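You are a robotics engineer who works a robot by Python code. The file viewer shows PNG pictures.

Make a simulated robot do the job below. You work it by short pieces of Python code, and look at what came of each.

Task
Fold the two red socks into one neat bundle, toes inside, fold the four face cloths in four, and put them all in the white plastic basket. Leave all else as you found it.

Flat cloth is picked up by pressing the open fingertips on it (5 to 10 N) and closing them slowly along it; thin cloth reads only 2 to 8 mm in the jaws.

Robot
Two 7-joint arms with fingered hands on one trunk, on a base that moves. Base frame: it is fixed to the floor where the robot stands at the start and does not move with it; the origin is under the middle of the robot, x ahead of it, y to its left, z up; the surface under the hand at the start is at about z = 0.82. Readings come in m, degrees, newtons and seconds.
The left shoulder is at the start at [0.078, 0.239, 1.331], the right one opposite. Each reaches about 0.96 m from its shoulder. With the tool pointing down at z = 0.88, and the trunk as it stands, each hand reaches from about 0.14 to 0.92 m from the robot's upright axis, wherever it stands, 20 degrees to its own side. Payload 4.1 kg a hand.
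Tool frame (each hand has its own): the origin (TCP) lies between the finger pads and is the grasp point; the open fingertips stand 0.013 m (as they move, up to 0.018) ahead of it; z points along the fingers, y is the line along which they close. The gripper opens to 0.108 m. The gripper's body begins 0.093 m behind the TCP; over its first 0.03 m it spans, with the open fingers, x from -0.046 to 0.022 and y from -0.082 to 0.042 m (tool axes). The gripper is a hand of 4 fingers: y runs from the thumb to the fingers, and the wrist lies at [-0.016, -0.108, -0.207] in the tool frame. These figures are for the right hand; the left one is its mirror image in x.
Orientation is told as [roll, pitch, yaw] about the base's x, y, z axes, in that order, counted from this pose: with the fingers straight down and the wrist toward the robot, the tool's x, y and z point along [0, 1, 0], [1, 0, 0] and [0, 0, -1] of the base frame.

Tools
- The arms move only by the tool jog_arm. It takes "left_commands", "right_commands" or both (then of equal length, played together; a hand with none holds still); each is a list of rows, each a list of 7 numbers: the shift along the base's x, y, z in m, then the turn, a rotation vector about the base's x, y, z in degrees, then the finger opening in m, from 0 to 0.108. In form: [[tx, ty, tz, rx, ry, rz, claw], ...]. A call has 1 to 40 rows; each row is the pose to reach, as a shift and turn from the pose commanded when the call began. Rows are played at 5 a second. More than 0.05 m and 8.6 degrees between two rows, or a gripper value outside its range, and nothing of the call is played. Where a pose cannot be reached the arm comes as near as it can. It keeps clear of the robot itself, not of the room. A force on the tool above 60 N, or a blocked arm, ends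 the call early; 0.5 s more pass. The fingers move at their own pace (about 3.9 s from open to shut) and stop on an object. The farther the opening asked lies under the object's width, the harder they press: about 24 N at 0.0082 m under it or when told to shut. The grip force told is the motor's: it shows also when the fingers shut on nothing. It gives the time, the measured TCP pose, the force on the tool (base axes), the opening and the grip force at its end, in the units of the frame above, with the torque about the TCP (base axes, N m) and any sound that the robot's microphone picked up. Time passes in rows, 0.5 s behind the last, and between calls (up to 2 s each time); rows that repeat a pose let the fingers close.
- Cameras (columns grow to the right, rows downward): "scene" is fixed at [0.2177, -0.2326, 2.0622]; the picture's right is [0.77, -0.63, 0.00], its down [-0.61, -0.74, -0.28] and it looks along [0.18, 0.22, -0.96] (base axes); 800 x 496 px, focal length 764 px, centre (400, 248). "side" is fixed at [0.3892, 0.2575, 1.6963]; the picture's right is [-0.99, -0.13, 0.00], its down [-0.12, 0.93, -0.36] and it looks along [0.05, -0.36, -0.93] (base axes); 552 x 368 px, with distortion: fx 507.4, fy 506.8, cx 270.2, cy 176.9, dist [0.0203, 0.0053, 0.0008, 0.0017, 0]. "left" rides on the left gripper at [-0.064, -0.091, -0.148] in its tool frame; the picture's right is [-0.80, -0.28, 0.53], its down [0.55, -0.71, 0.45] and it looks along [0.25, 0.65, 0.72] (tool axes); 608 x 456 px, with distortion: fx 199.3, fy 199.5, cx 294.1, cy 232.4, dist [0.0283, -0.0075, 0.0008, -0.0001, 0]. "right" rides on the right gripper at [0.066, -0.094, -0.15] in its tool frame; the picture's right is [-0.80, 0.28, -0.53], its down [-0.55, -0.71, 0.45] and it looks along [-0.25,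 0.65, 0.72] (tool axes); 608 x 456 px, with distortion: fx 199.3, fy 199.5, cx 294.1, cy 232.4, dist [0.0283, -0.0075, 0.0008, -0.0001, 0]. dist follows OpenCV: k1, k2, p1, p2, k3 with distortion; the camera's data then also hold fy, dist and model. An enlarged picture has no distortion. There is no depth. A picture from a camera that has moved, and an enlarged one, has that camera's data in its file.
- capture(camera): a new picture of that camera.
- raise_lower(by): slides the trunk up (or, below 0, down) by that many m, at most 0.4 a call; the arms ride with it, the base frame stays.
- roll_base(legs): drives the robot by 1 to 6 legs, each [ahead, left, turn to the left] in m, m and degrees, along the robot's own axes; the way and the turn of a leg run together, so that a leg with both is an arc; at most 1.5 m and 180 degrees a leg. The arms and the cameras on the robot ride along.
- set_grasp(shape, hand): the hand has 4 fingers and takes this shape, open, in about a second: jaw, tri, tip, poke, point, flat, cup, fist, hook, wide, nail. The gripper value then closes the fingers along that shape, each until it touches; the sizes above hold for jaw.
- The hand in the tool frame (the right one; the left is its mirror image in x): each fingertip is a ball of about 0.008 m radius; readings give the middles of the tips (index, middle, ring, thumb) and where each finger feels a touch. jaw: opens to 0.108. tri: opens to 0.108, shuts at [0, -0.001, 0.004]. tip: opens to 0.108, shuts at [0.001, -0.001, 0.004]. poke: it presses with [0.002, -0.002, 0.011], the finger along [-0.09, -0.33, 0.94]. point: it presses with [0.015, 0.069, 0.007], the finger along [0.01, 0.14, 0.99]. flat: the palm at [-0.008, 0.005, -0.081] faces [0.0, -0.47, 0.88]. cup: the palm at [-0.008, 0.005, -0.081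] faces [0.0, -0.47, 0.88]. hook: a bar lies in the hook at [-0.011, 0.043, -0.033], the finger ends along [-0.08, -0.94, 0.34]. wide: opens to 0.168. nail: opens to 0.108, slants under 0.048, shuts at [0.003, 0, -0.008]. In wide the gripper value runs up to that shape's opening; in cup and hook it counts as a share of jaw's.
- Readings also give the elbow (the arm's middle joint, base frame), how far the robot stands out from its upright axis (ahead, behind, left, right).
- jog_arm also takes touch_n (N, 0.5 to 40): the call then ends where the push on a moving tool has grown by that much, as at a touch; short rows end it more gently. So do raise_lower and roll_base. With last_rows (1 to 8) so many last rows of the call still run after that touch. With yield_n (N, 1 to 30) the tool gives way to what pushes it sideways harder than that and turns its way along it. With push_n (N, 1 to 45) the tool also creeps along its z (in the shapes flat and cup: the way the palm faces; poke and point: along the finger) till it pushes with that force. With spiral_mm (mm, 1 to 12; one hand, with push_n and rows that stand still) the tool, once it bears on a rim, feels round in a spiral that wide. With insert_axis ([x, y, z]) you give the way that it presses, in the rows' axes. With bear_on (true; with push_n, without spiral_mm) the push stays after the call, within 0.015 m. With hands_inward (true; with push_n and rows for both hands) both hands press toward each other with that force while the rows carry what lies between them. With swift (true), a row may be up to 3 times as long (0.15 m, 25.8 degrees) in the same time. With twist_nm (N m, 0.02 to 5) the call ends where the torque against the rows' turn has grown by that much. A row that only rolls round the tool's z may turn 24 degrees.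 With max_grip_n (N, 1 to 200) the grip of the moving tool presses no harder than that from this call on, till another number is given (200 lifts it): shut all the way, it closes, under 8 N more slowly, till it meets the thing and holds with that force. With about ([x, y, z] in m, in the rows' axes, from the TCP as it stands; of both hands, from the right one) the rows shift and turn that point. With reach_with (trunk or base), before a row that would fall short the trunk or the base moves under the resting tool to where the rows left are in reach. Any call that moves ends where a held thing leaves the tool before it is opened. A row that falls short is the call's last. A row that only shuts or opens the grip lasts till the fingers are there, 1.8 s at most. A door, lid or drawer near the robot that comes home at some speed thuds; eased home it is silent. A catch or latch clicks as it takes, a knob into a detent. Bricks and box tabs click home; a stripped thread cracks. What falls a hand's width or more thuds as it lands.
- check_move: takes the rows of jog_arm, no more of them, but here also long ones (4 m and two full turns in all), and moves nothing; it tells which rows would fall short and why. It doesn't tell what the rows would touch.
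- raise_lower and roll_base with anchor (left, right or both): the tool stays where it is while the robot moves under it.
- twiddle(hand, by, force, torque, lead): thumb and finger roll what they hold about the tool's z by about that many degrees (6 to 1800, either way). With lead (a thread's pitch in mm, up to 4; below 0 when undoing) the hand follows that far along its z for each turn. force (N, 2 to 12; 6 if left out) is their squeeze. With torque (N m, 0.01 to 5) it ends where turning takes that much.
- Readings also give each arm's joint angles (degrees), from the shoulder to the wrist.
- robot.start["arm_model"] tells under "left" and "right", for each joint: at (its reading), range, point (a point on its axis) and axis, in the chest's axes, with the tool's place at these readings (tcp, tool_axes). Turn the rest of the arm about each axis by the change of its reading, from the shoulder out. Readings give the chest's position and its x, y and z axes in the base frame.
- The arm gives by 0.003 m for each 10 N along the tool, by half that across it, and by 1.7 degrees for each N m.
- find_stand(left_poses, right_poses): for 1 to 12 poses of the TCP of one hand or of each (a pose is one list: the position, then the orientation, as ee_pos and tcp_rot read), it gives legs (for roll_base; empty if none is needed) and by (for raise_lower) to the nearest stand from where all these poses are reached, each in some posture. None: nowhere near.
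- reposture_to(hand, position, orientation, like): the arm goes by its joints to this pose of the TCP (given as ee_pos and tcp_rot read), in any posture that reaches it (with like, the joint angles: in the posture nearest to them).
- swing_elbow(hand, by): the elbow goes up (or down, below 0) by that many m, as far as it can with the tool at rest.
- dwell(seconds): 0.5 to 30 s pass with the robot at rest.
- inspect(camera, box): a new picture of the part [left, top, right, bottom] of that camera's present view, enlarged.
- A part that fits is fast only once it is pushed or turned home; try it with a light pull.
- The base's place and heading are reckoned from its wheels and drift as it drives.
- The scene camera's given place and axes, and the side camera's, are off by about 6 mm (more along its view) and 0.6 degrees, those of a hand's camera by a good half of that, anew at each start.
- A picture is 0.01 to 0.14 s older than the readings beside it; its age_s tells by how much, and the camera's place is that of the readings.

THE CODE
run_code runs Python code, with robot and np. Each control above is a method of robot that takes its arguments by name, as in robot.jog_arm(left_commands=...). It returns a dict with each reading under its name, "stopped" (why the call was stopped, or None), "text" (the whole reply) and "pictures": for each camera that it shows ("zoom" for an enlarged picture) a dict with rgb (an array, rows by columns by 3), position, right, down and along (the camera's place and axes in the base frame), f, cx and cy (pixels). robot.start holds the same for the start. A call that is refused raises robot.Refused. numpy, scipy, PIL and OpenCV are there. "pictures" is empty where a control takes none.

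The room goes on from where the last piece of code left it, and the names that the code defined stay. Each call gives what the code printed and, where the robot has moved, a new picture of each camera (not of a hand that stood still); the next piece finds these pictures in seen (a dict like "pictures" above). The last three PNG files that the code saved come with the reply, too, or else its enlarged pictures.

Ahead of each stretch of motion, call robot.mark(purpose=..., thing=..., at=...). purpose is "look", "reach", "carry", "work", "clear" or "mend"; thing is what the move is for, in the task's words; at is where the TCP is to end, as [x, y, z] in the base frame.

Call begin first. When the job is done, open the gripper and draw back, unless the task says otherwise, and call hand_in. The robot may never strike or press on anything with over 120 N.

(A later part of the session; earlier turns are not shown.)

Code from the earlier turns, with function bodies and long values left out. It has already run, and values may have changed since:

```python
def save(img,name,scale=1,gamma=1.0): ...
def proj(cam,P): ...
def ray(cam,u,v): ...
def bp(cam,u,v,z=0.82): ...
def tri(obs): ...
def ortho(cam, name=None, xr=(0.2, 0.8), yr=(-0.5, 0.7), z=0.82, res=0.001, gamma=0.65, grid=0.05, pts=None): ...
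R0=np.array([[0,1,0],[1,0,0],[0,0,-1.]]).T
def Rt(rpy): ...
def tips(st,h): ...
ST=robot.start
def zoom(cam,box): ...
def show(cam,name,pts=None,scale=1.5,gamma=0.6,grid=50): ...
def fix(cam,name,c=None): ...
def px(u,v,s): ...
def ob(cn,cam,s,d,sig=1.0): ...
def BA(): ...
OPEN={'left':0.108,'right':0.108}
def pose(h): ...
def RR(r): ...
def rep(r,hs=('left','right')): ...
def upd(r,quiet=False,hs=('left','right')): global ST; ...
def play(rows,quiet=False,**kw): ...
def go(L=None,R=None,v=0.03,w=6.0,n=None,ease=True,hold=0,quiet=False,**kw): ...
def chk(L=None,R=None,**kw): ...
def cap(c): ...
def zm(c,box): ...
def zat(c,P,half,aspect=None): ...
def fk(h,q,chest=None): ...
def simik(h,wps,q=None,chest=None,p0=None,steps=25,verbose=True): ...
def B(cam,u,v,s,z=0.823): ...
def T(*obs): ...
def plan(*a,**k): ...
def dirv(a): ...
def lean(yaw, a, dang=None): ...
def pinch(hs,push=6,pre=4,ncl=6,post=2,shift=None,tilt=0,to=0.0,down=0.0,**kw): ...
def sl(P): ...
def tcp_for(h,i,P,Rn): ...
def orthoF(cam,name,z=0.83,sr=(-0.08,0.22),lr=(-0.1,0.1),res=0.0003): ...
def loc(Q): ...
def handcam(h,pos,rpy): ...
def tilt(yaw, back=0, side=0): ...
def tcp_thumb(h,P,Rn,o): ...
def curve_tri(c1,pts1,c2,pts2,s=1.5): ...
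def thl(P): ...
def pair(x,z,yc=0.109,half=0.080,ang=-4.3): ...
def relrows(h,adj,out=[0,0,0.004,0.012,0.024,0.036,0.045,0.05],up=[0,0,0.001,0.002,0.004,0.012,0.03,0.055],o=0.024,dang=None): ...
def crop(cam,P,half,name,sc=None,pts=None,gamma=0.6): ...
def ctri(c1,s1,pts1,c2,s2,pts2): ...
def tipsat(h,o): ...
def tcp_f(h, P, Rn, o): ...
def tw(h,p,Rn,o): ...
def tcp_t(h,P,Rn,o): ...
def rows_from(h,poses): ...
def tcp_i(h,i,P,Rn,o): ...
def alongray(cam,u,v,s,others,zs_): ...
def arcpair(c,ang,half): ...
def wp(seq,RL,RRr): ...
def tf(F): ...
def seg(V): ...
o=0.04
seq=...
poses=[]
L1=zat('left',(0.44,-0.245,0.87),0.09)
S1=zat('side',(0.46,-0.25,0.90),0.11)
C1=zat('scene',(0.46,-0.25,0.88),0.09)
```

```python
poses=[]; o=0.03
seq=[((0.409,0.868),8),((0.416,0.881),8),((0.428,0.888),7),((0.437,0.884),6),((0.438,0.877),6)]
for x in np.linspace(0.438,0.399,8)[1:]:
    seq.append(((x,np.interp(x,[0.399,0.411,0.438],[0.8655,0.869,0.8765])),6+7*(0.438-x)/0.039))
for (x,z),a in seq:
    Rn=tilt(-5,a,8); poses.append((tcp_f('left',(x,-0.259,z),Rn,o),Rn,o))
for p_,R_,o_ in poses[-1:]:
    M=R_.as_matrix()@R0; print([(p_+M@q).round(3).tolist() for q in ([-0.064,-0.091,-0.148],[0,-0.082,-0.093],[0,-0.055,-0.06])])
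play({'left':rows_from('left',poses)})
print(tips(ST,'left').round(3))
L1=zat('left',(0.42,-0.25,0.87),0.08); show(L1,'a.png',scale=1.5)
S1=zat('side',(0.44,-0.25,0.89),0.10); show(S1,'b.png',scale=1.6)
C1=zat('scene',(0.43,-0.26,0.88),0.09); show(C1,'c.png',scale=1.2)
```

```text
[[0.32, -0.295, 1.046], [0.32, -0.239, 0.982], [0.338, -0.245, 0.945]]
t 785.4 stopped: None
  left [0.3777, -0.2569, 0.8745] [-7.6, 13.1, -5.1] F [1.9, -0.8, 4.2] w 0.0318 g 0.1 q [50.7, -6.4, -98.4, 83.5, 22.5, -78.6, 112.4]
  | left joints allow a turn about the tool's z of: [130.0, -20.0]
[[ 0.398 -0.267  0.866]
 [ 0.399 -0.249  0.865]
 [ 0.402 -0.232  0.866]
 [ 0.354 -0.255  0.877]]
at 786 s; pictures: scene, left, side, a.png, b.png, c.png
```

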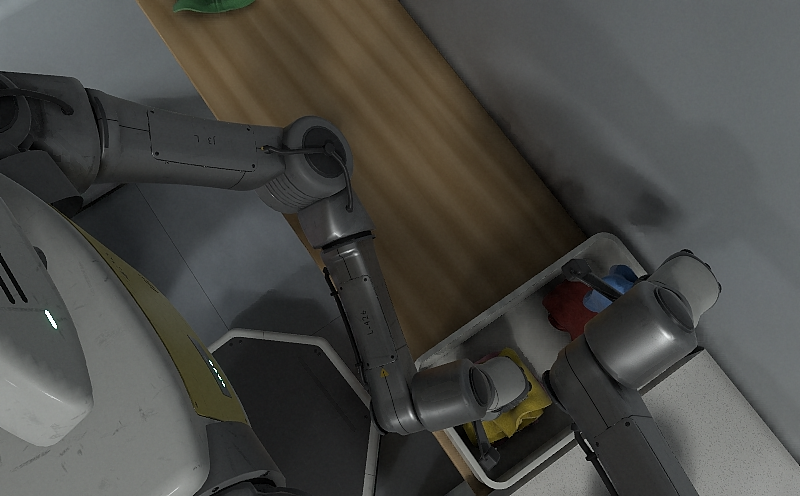

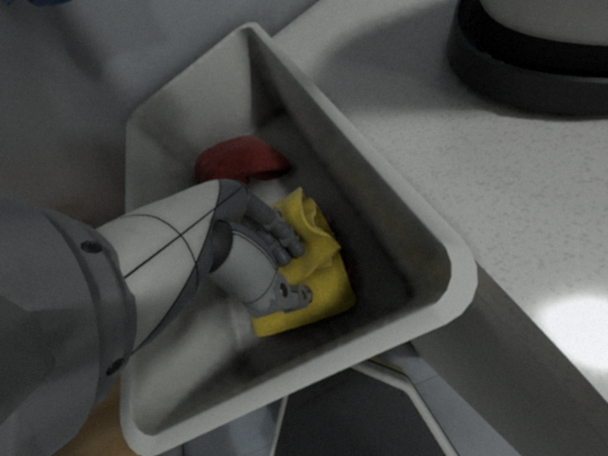

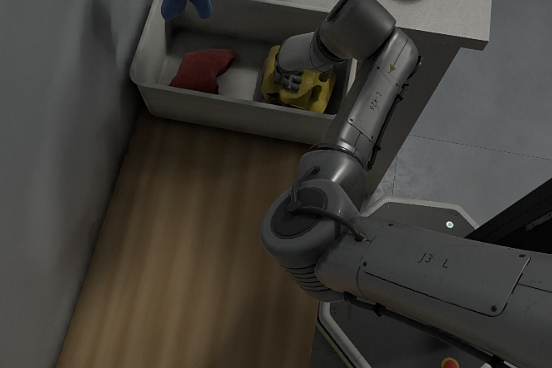

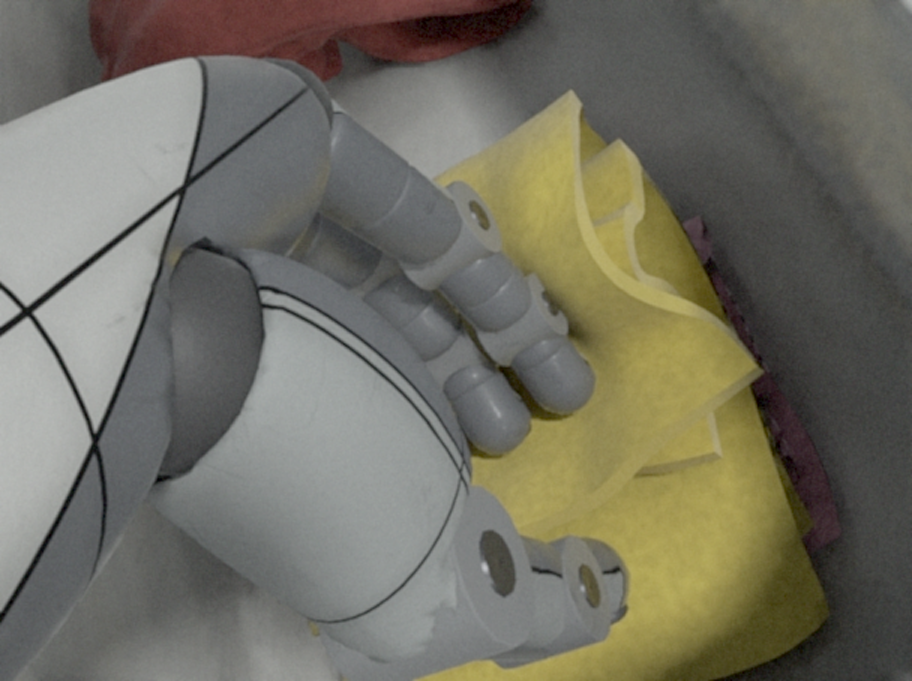

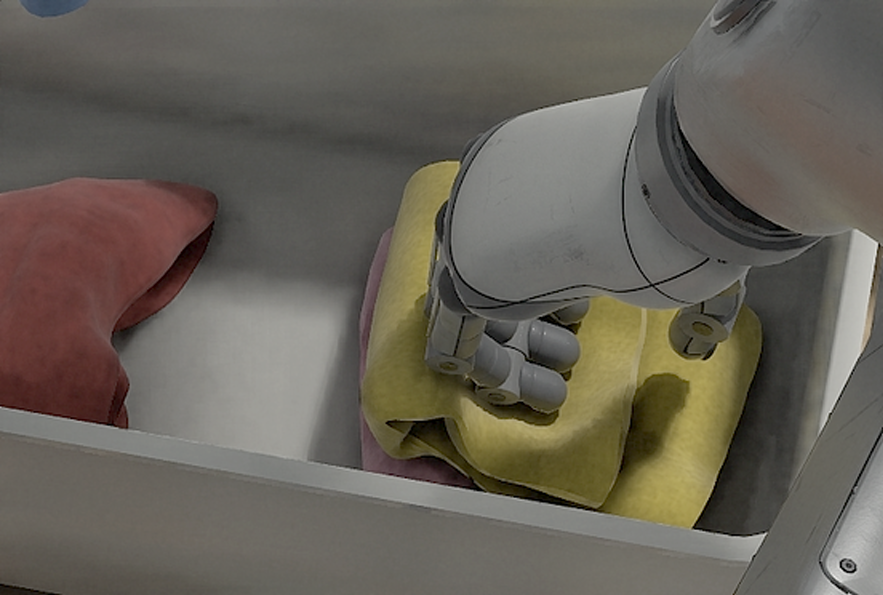

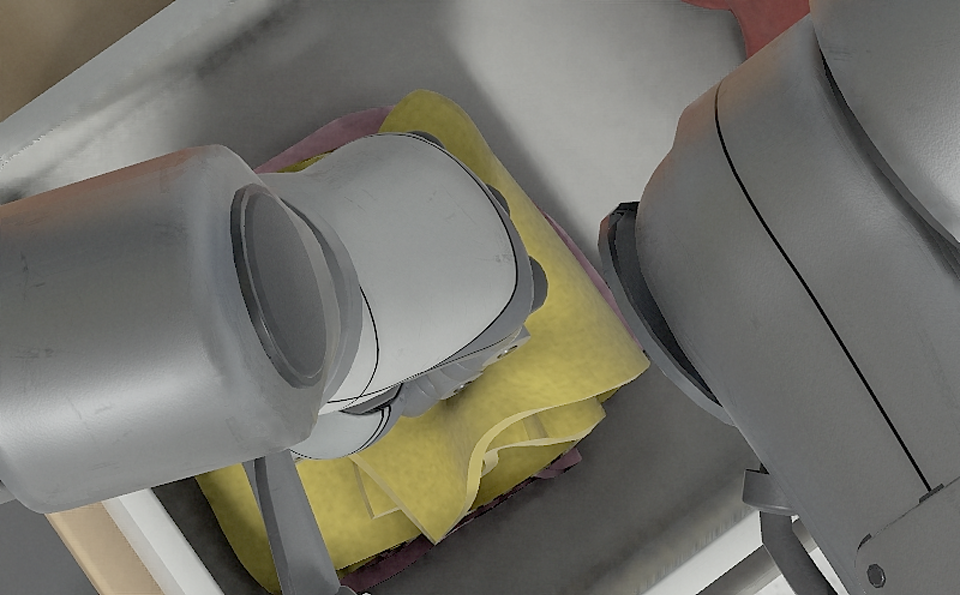

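```python
poses=[]; o=0.03
for s in np.linspace(0,1,8)[1:]:
    Rn=tilt(-5,13-7*s,8); poses.append((tcp_f('left',(0.3985+0.052*s,-0.258+0.004*s,0.8635),Rn,o),Rn,o))
for x,z,a in ((0.449,0.872,5),(0.446,0.884,3),(0.444,0.892,2)):
    Rn=tilt(-5,a,8); poses.append((tcp_f('left',(x,-0.254,z),Rn,o),Rn,o))
play({'left':rows_from('left',poses)})
print(tips(ST,'left').round(3))
L1=zat('left',(0.45,-0.25,0.87),0.08); show(L1,'a.png',scale=1.5)
S1=zat('side',(0.45,-0.25,0.89),0.10); show(S1,'b.png',scale=1.6)
C1=zat('scene',(0.44,-0.26,0.88),0.09); show(C1,'c.png',scale=1.2)
```

```text
t 788.3 stopped: None
  left [0.4208, -0.252, 0.8951] [-8.5, 2.4, -4.9] F [0.5, 1.0, 0.6] w 0.0308 g 0.0 q [52.4, -4.7, -99.9, 84.2, 13.1, -79.8, 115.5]
  | left joints allow a turn about the tool's z of: [150.0, -20.0]
[[ 0.443 -0.264  0.891]
 [ 0.444 -0.245  0.889]
 [ 0.447 -0.227  0.89 ]
 [ 0.397 -0.25   0.893]]
at 789 s; pictures: scene, left, side, a.png, b.png, c.png
```

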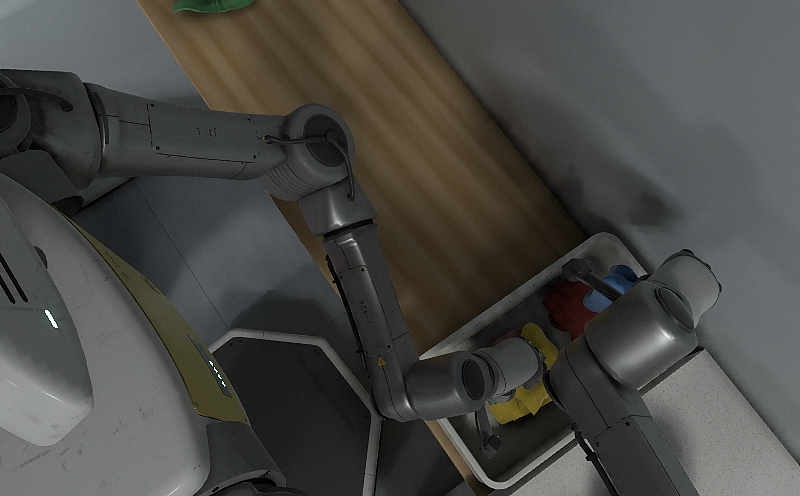

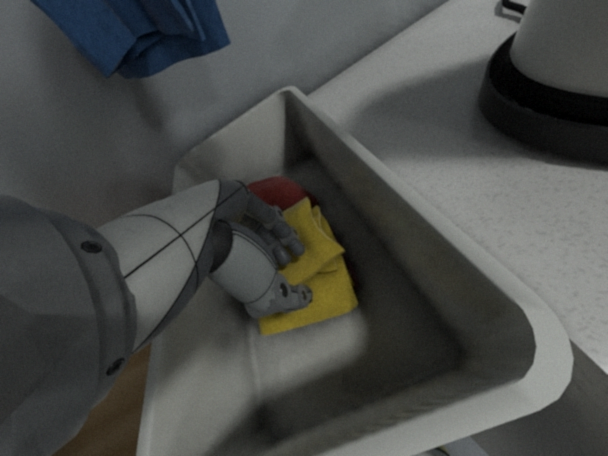

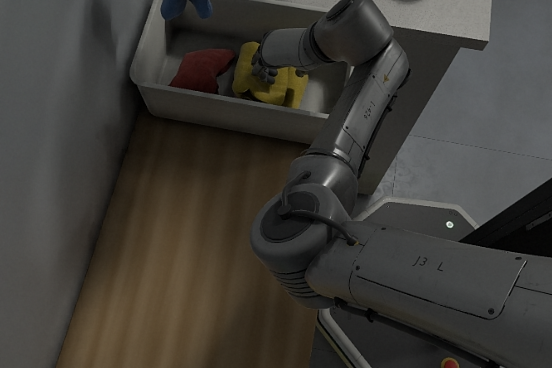

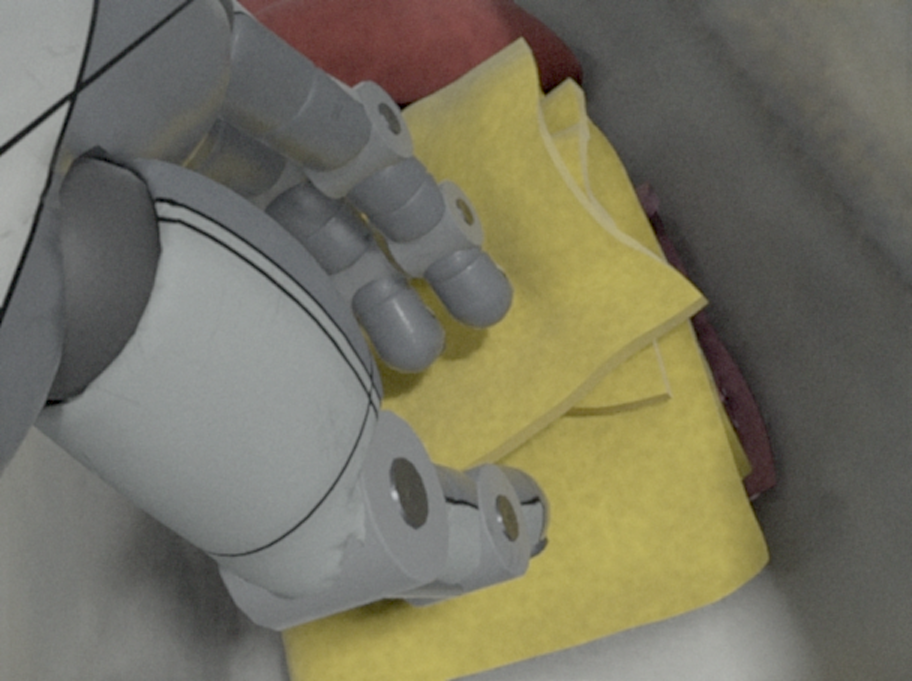

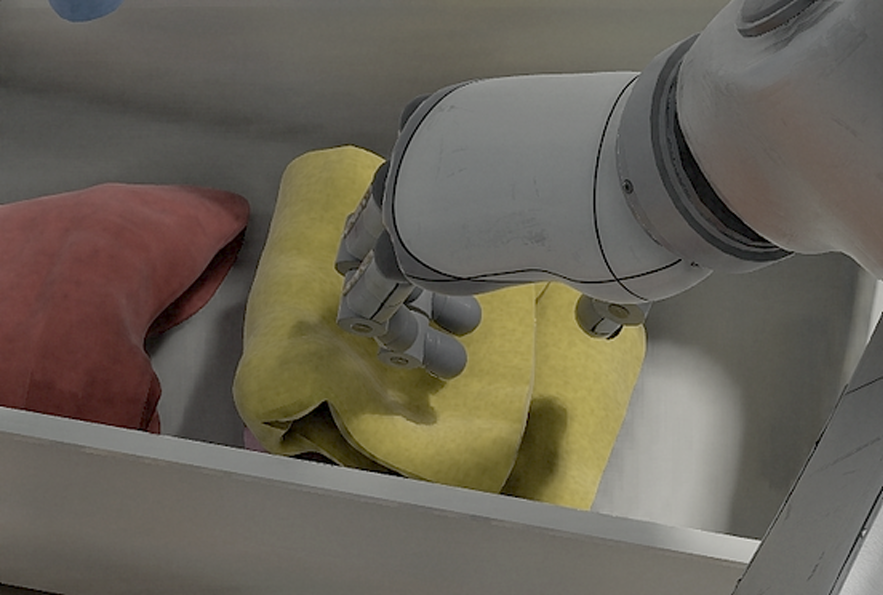

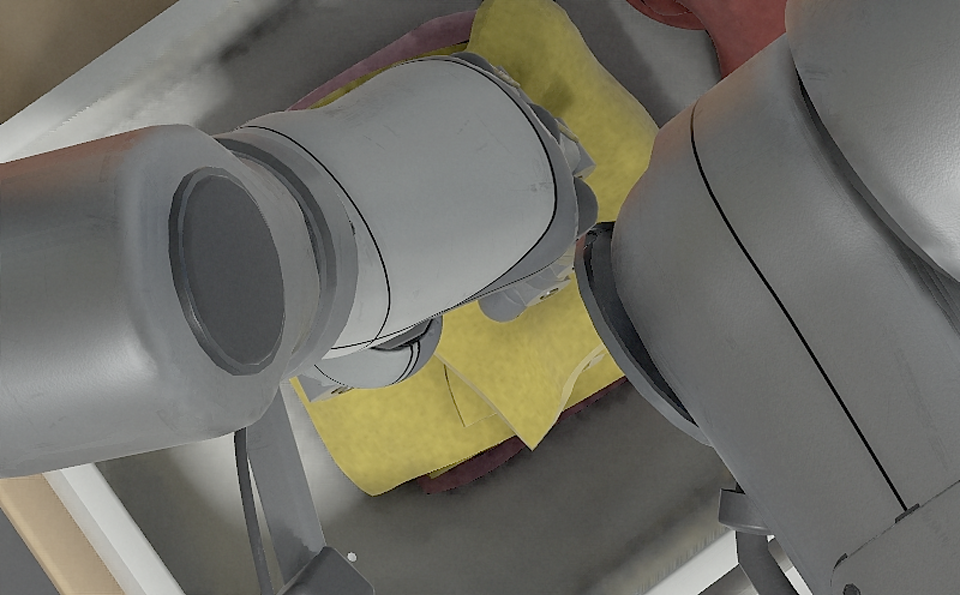

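```python
for h in ['left','right']:
    print(h, pose(h))
print(OPEN)
S1=zat('side',(0.47,-0.25,0.88),70)
show(S1,'a.png',scale=1.6)
C1=zat('scene',(0.47,-0.25,0.88),90)
show(C1,'b.png',scale=1.2)
L1=cap('left')
show(L1,'c.png',scale=1.5)
```

```text
left (array([ 0.4208, -0.252 ,  0.8951]), Rotation.from_matrix(array([[ 0.9955,  0.0783,  0.0539],
                            [-0.0853,  0.9859,  0.1437],
                            [-0.0419, -0.1477,  0.9881]])))
right (array([ 0.5741, -0.2704,  1.149 ]), Rotation.from_matrix(array([[ 0.9994,  0.0332,  0.0052],
                            [-0.0332,  0.9995, -0.0002],
                            [-0.0052,  0.    ,  1.    ]])))
{'left': 0.03, 'right': 0.0}
at 789 s; pictures: a.png, b.png, c.png
```

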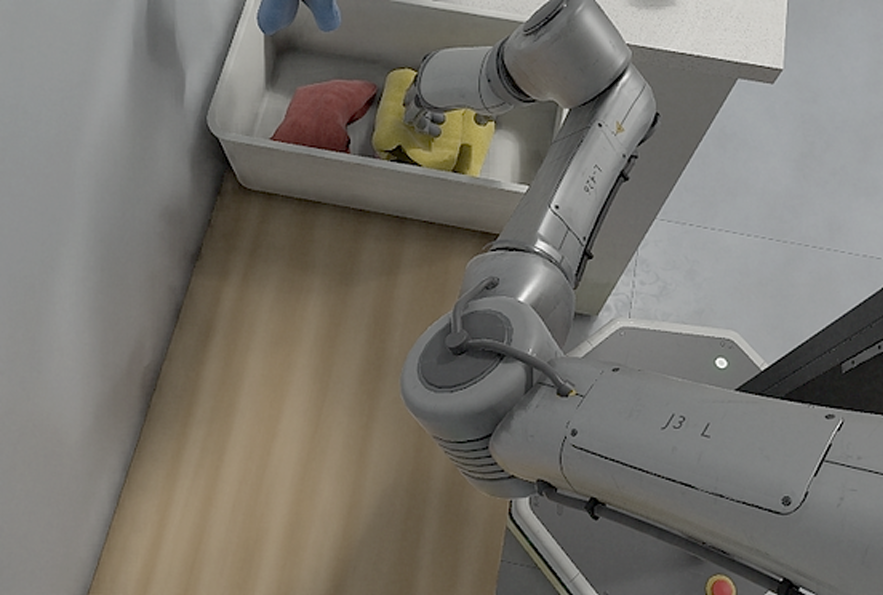

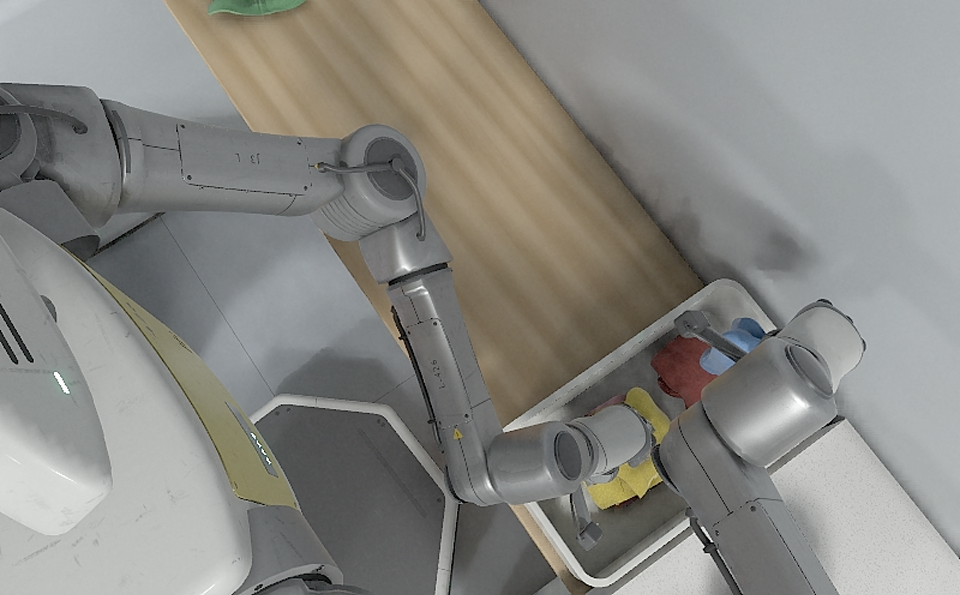

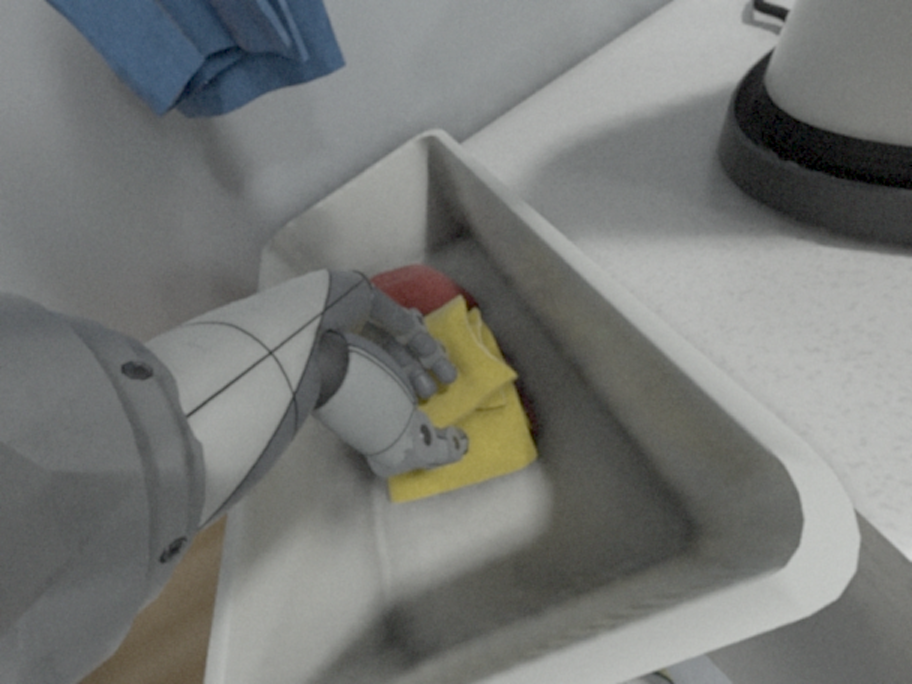

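```python
S1=zat('side',(0.46,-0.25,0.88),0.12)
show(S1,'a.png',scale=1.6)
C1=zat('scene',(0.46,-0.25,0.88),0.12)
show(C1,'b.png',scale=1.2)
L2=zat('left',(0.44,-0.25,0.87),0.10)
show(L2,'c.png',scale=1.5)
print(S1['rgb'].shape,C1['rgb'].shape,L2['rgb'].shape)
print(tips(ST,'left'))
```

```text
(372, 552, 3) (496, 800, 3) (454, 608, 3)
[[ 0.4425 -0.2637  0.8907]
 [ 0.444  -0.2451  0.8887]
 [ 0.447  -0.2265  0.89  ]
 [ 0.3968 -0.25    0.8933]]
at 789 s; pictures: a.png, b.png, c.png
```

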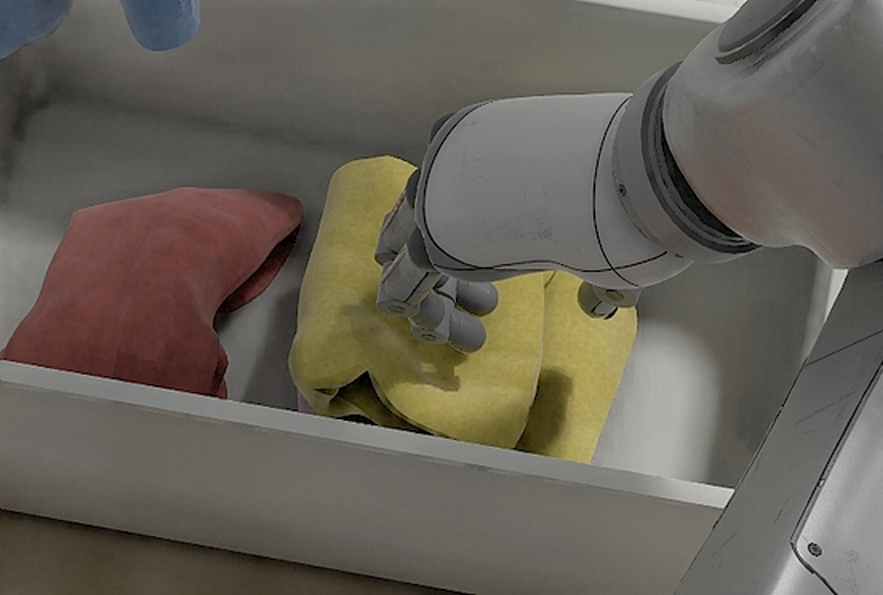

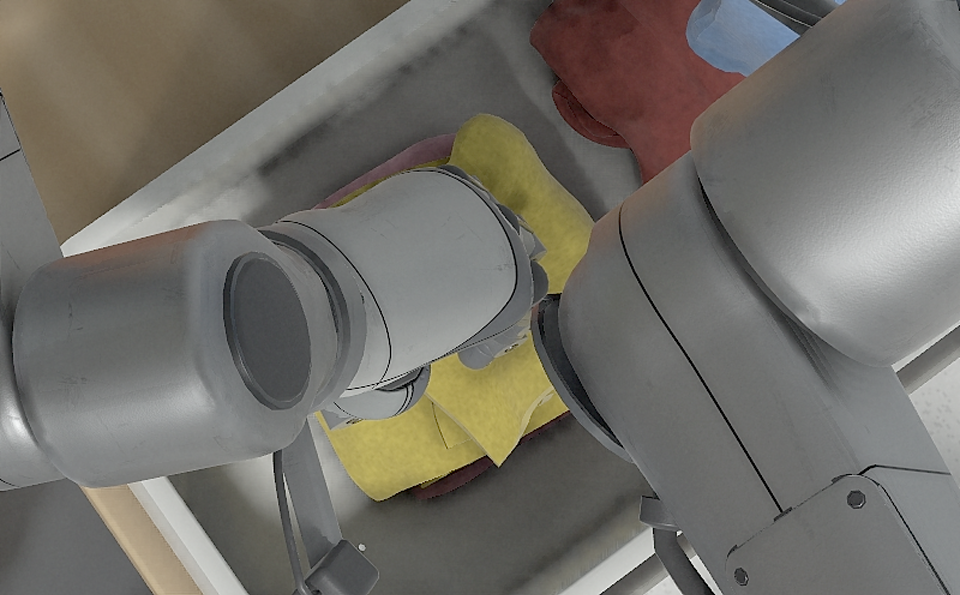

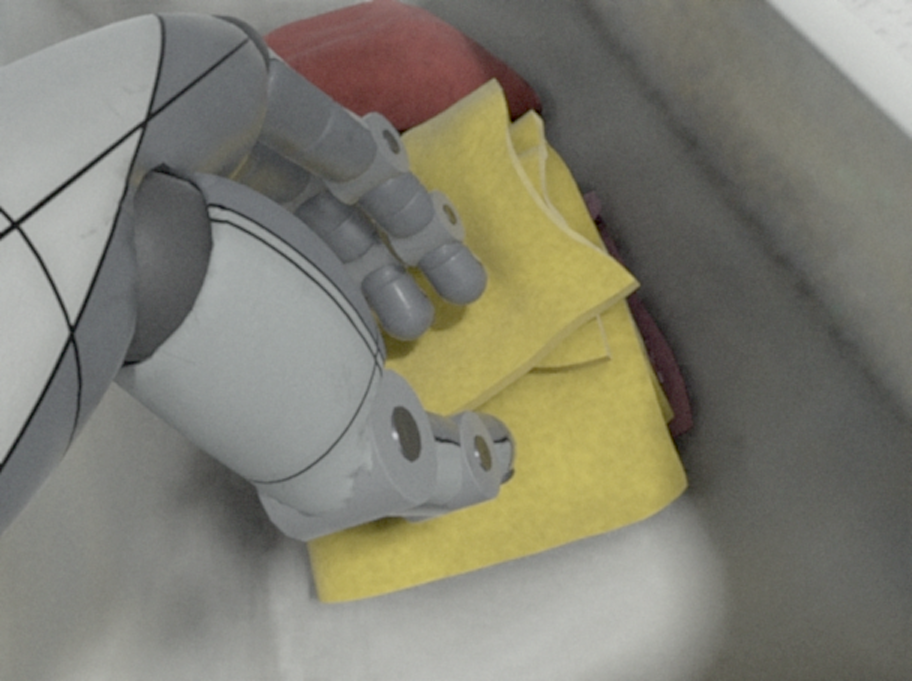

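```python
for nm,(a,b) in {'up corner':((637,285),(499,466)),'2nd corner':((608,358),(447,447)),'low corner':((686,487),(378,499))}.items():
    print(nm, T((L2,a[0],a[1],1.5),(C1,b[0],b[1],1.2)))
print('low left', T((L2,322,600,1.5),(S1,590,462,1.6)))
for z in (0.86,0.87,0.88):
    print(z,[np.round(B(S1,u,v,1.6,z),3) for u,v in [(546,275),(541,370),(515,447),(636,320),(592,460)]])
print(tipsat('left',0.02), tipsat('left',0.03))
import types
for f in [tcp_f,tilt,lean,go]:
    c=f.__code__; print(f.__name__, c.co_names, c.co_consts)
```

```text
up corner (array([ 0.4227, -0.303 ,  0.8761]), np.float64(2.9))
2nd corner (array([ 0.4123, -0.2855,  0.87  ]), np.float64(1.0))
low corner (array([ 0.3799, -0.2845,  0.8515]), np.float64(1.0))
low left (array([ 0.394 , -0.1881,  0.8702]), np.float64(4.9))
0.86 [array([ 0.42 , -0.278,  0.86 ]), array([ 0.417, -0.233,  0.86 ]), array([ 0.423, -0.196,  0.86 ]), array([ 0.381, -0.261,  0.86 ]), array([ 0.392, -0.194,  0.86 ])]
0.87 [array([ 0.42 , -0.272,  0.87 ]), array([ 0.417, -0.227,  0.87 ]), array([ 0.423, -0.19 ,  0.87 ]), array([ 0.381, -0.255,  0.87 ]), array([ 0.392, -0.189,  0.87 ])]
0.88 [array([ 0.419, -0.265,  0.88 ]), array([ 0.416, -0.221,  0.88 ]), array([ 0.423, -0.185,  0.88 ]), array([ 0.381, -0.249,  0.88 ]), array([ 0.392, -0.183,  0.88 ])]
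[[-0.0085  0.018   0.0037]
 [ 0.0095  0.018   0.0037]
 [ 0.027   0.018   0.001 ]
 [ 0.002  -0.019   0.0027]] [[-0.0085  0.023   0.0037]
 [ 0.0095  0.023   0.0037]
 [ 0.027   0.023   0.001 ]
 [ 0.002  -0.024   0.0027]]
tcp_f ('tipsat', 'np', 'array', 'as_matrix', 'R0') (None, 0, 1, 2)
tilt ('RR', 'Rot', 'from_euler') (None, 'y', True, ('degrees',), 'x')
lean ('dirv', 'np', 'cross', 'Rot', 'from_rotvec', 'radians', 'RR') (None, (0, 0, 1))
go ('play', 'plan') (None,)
at 789 s; pictures: none, as the robot has not moved
```

```python
robot.mark(purpose='mend',thing='yellow face cloth',at=[0.385,-0.253,0.868])
o=0.02
seq=[((0.447,-0.254,0.879),3),((0.436,-0.254,0.8745),4),((0.426,-0.254,0.871),6),((0.412,-0.254,0.8645),9),((0.402,-0.254,0.860),12)]
W=[]
for P,a in seq:
    Rn=tilt(-5,a,8); W.append((tcp_f('left',P,Rn,o),Rn,o)); print(np.round(W[-1][0],3))
r=go(L=W,v=0.005,w=3)
print(tips(ST,'left'))
L2=zat('left',(0.42,-0.25,0.87),0.10); show(L2,'c.png',scale=1.5)
S1=zat('side',(0.46,-0.25,0.88),0.12); show(S1,'a.png',scale=1.6)
C1=zat('scene',(0.46,-0.25,0.88),0.12); show(C1,'b.png',scale=1.2)
```

```text
[ 0.429 -0.252  0.884]
[ 0.418 -0.252  0.879]
[ 0.409 -0.252  0.877]
[ 0.395 -0.252  0.871]
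[ 0.385 -0.253  0.867]
t 791.8 stopped: None
  left [0.3855, -0.2528, 0.8687] [-7.6, 11.5, -5.1] F [2.0, 0.5, 4.5] w 0.021 g 0.0 q [50.0, -6.0, -98.8, 82.6, 20.4, -77.9, 112.4]
  | left joints allow a turn about the tool's z of: [130.0, -20.0]
[[ 0.401  -0.2633  0.8622]
 [ 0.4029 -0.2444  0.8599]
 [ 0.4045 -0.2261  0.8613]
 [ 0.367  -0.2514  0.8693]]
at 792 s; pictures: scene, left, side, c.png, a.png, b.png
```

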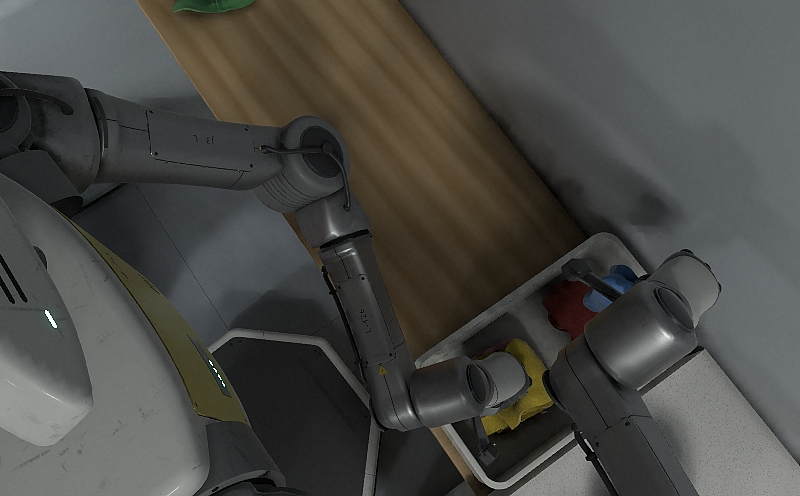

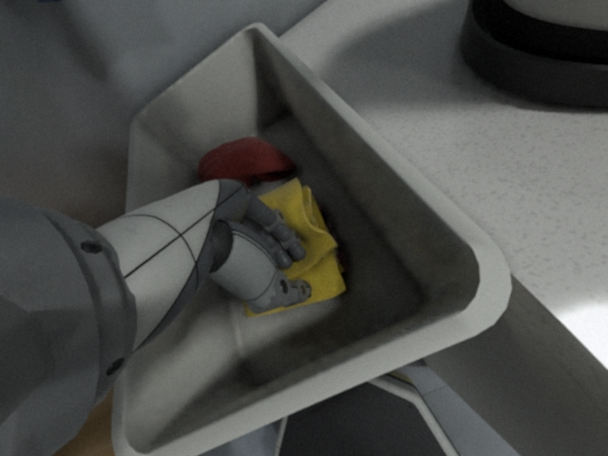

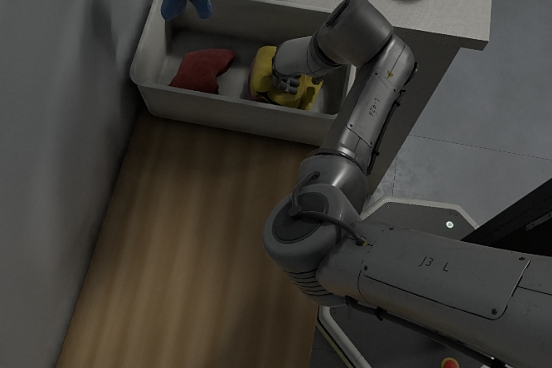

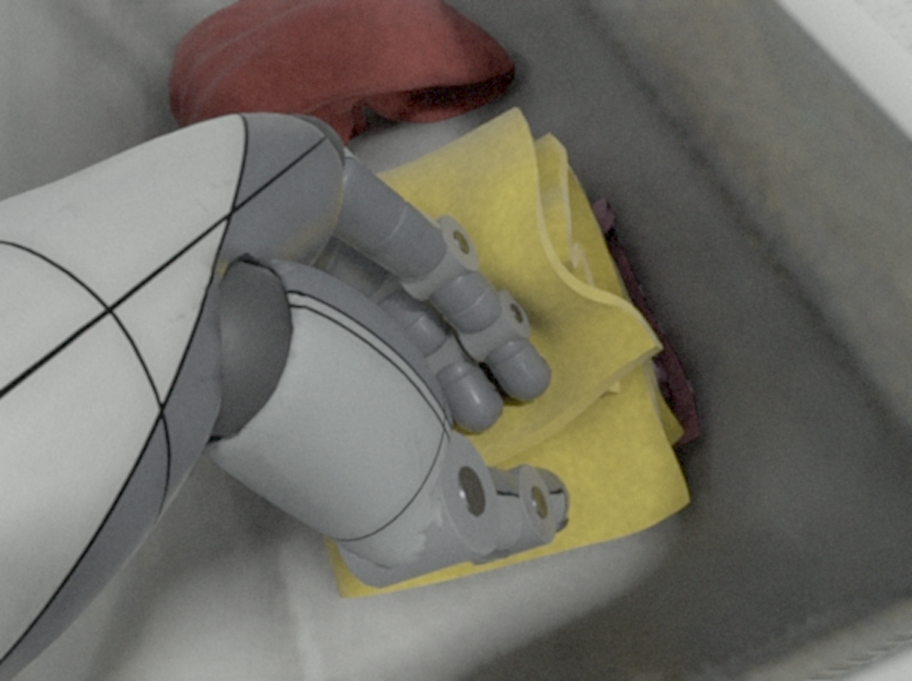

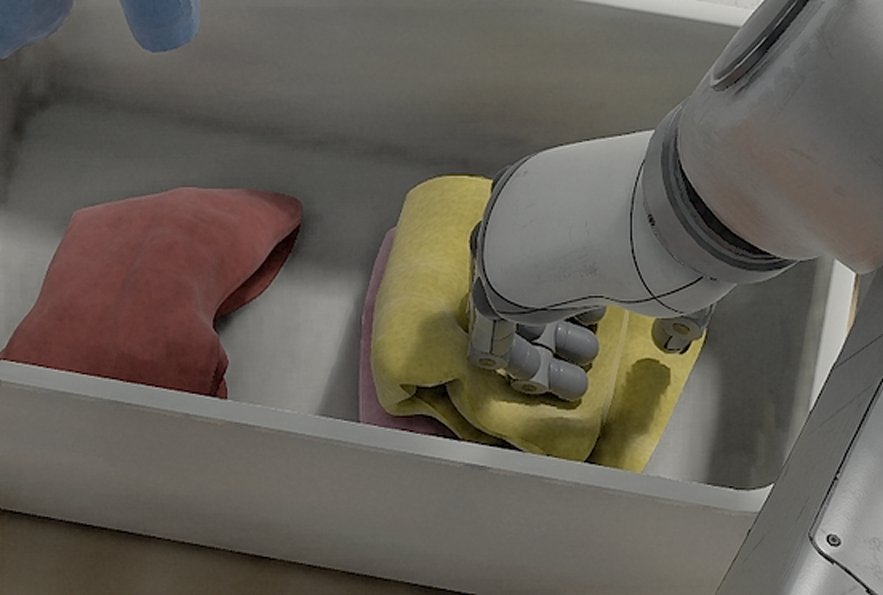

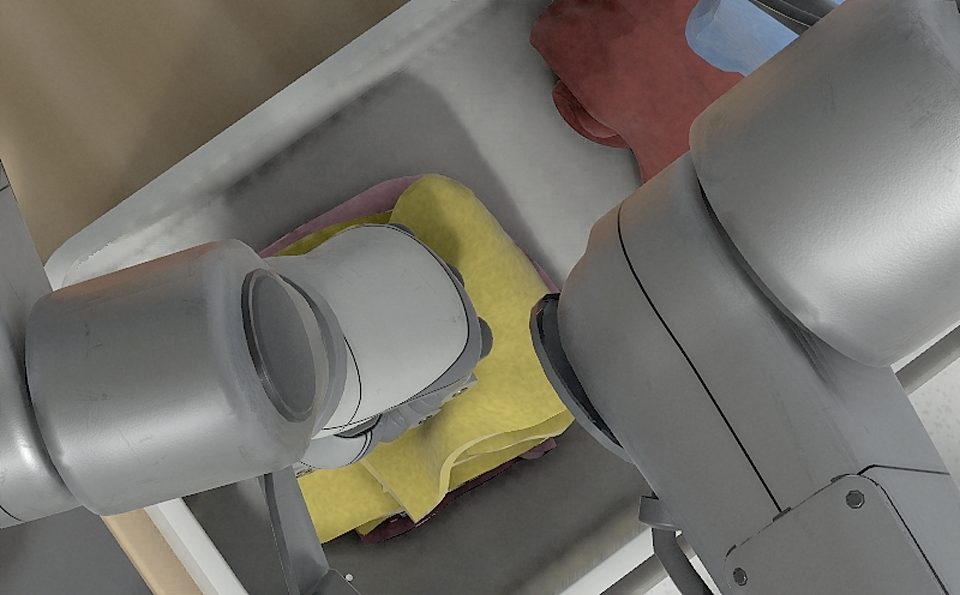

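```python
robot.mark(purpose='mend',thing='yellow face cloth',at=[0.366,-0.253,0.875])
o=0.02
seq=[((0.395,-0.254,0.8635),15),((0.381,-0.254,0.8645),20)]
W=[]
for P,a in seq:
    Rn=tilt(-5,a,8); W.append((tcp_f('left',P,Rn,o),Rn,o)); print(np.round(W[-1][0],3))
r=go(L=W,v=0.004,w=2)
print(tips(ST,'left'))
L2=zat('left',(0.40,-0.25,0.87),0.10); show(L2,'c.png',scale=1.5)
S1=zat('side',(0.44,-0.25,0.88),0.12); show(S1,'a.png',scale=1.6)
C1=zat('scene',(0.42,-0.25,0.88),0.12); show(C1,'b.png',scale=1.2)
```

```text
[ 0.379 -0.253  0.872]
[ 0.365 -0.253  0.874]
t 793.7 stopped: None
  left [0.3656, -0.2524, 0.8734] [-7.9, 20.2, -5.0] F [1.6, -0.7, 4.0] w 0.022 g 0.0 q [50.1, -5.6, -95.4, 84.3, 29.0, -77.8, 109.2]
  | left joints allow a turn about the tool's z of: [120.0, -20.0]
[[ 0.381  -0.2624  0.8644]
 [ 0.3814 -0.2439  0.8621]
 [ 0.3851 -0.2254  0.8637]
 [ 0.3474 -0.251   0.8768]]
at 794 s; pictures: scene, left, side, c.png, a.png, b.png
```

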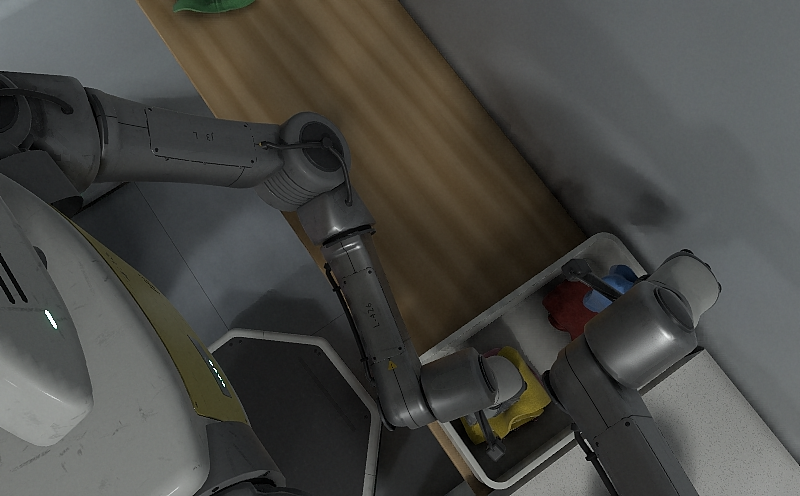

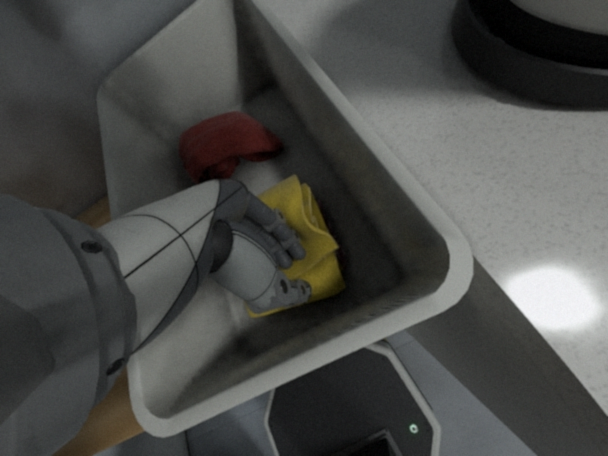

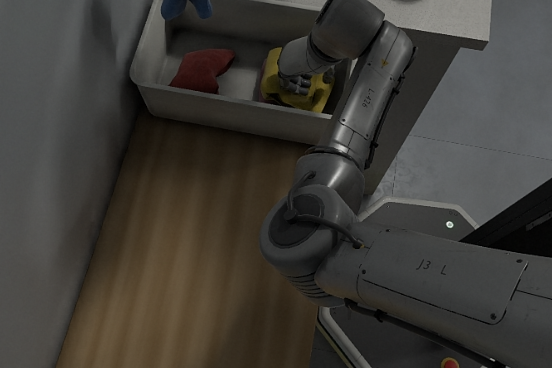

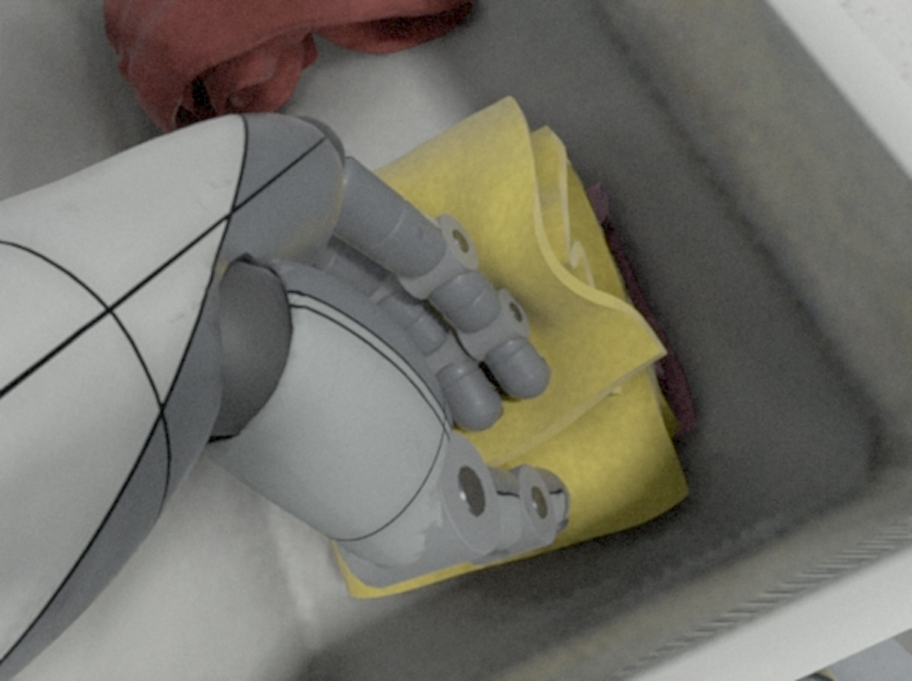

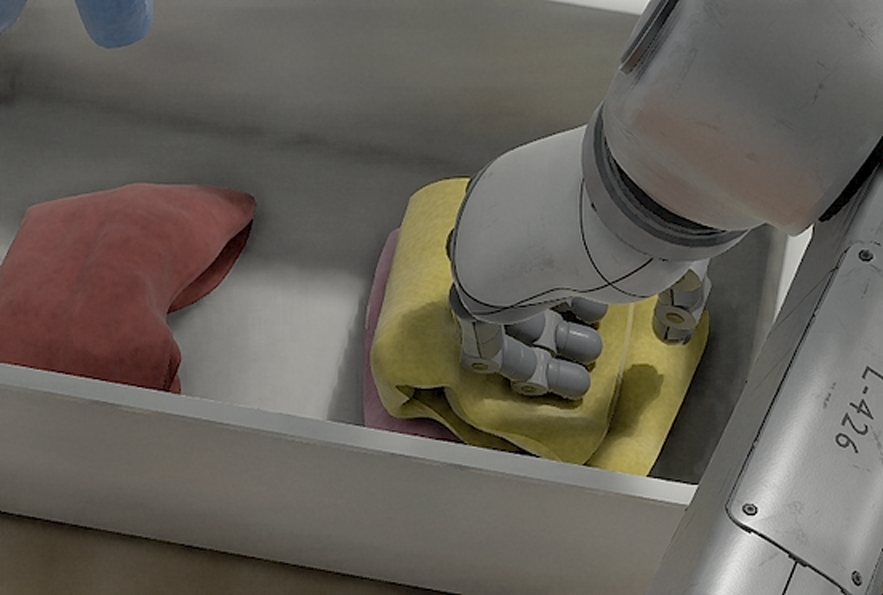

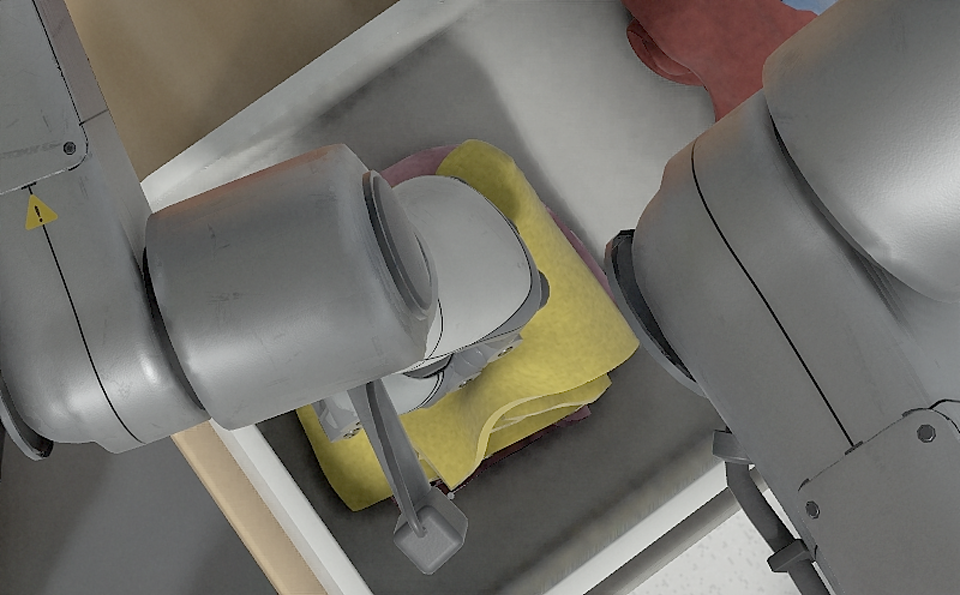

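```python
print('low corner',T((L2,688,495,1.5),(C1,354,510,1.2)))
print('up corner',T((L2,665,353,1.5),(C1,452,490,1.2)))
print('loop right top',T((L2,511,97,1.5),(C1,639,345,1.2)))
print('loop right 2',T((L2,546,125,1.5),(C1,610,378,1.2)))
print('pink far right',T((L2,595,185,1.5),(C1,591,415,1.2)))
print('pink near',[np.round(B(L2,692,425,1.5,z),3) for z in (0.826,0.835,0.845)])
print('low left',[np.round(B(L2,352,597,1.5,z),3) for z in (0.84,0.85,0.86)])
print('floor junction',[np.round(B(L2,u,v,1.5,0.824),3) for u,v in [(310,655),(600,545),(870,450)]])
print('cam',L2['position'])
R1=cap('right'); 
R2=zat('right',(0.40,-0.25,0.87),0.14); show(R2,'a.png',scale=1.5)
L3=zat('left',(0.37,-0.29,0.86),0.05); show(L3,'b.png',scale=1.5,gamma=0.45)
C2=zat('scene',(0.38,-0.29,0.86),0.06); show(C2,'c.png',scale=1.2,gamma=0.45)
```

```text
low corner (array([ 0.3304, -0.2821,  0.839 ]), np.float64(2.9))
up corner (array([ 0.3579, -0.2979,  0.9022]), np.float64(1.6))
loop right top (array([ 0.4593, -0.3043,  0.8672]), np.float64(1.3))
loop right 2 (array([ 0.4403, -0.307 ,  0.8725]), np.float64(0.1))
pink far right (array([ 0.4305, -0.3133,  0.8392]), np.float64(3.6))
pink near [array([ 0.349, -0.294,  0.826]), array([ 0.348, -0.294,  0.835]), array([ 0.347, -0.294,  0.845])]
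low left [array([ 0.358, -0.173,  0.84 ]), array([ 0.356, -0.178,  0.85 ]), array([ 0.355, -0.184,  0.86 ])]
floor junction [array([ 0.351, -0.141,  0.824]), array([ 0.333, -0.249,  0.824]), array([ 0.316, -0.333,  0.824])]
cam [ 0.3271 -0.2932  1.0582]
at 794 s; pictures: a.png, b.png, c.png
```

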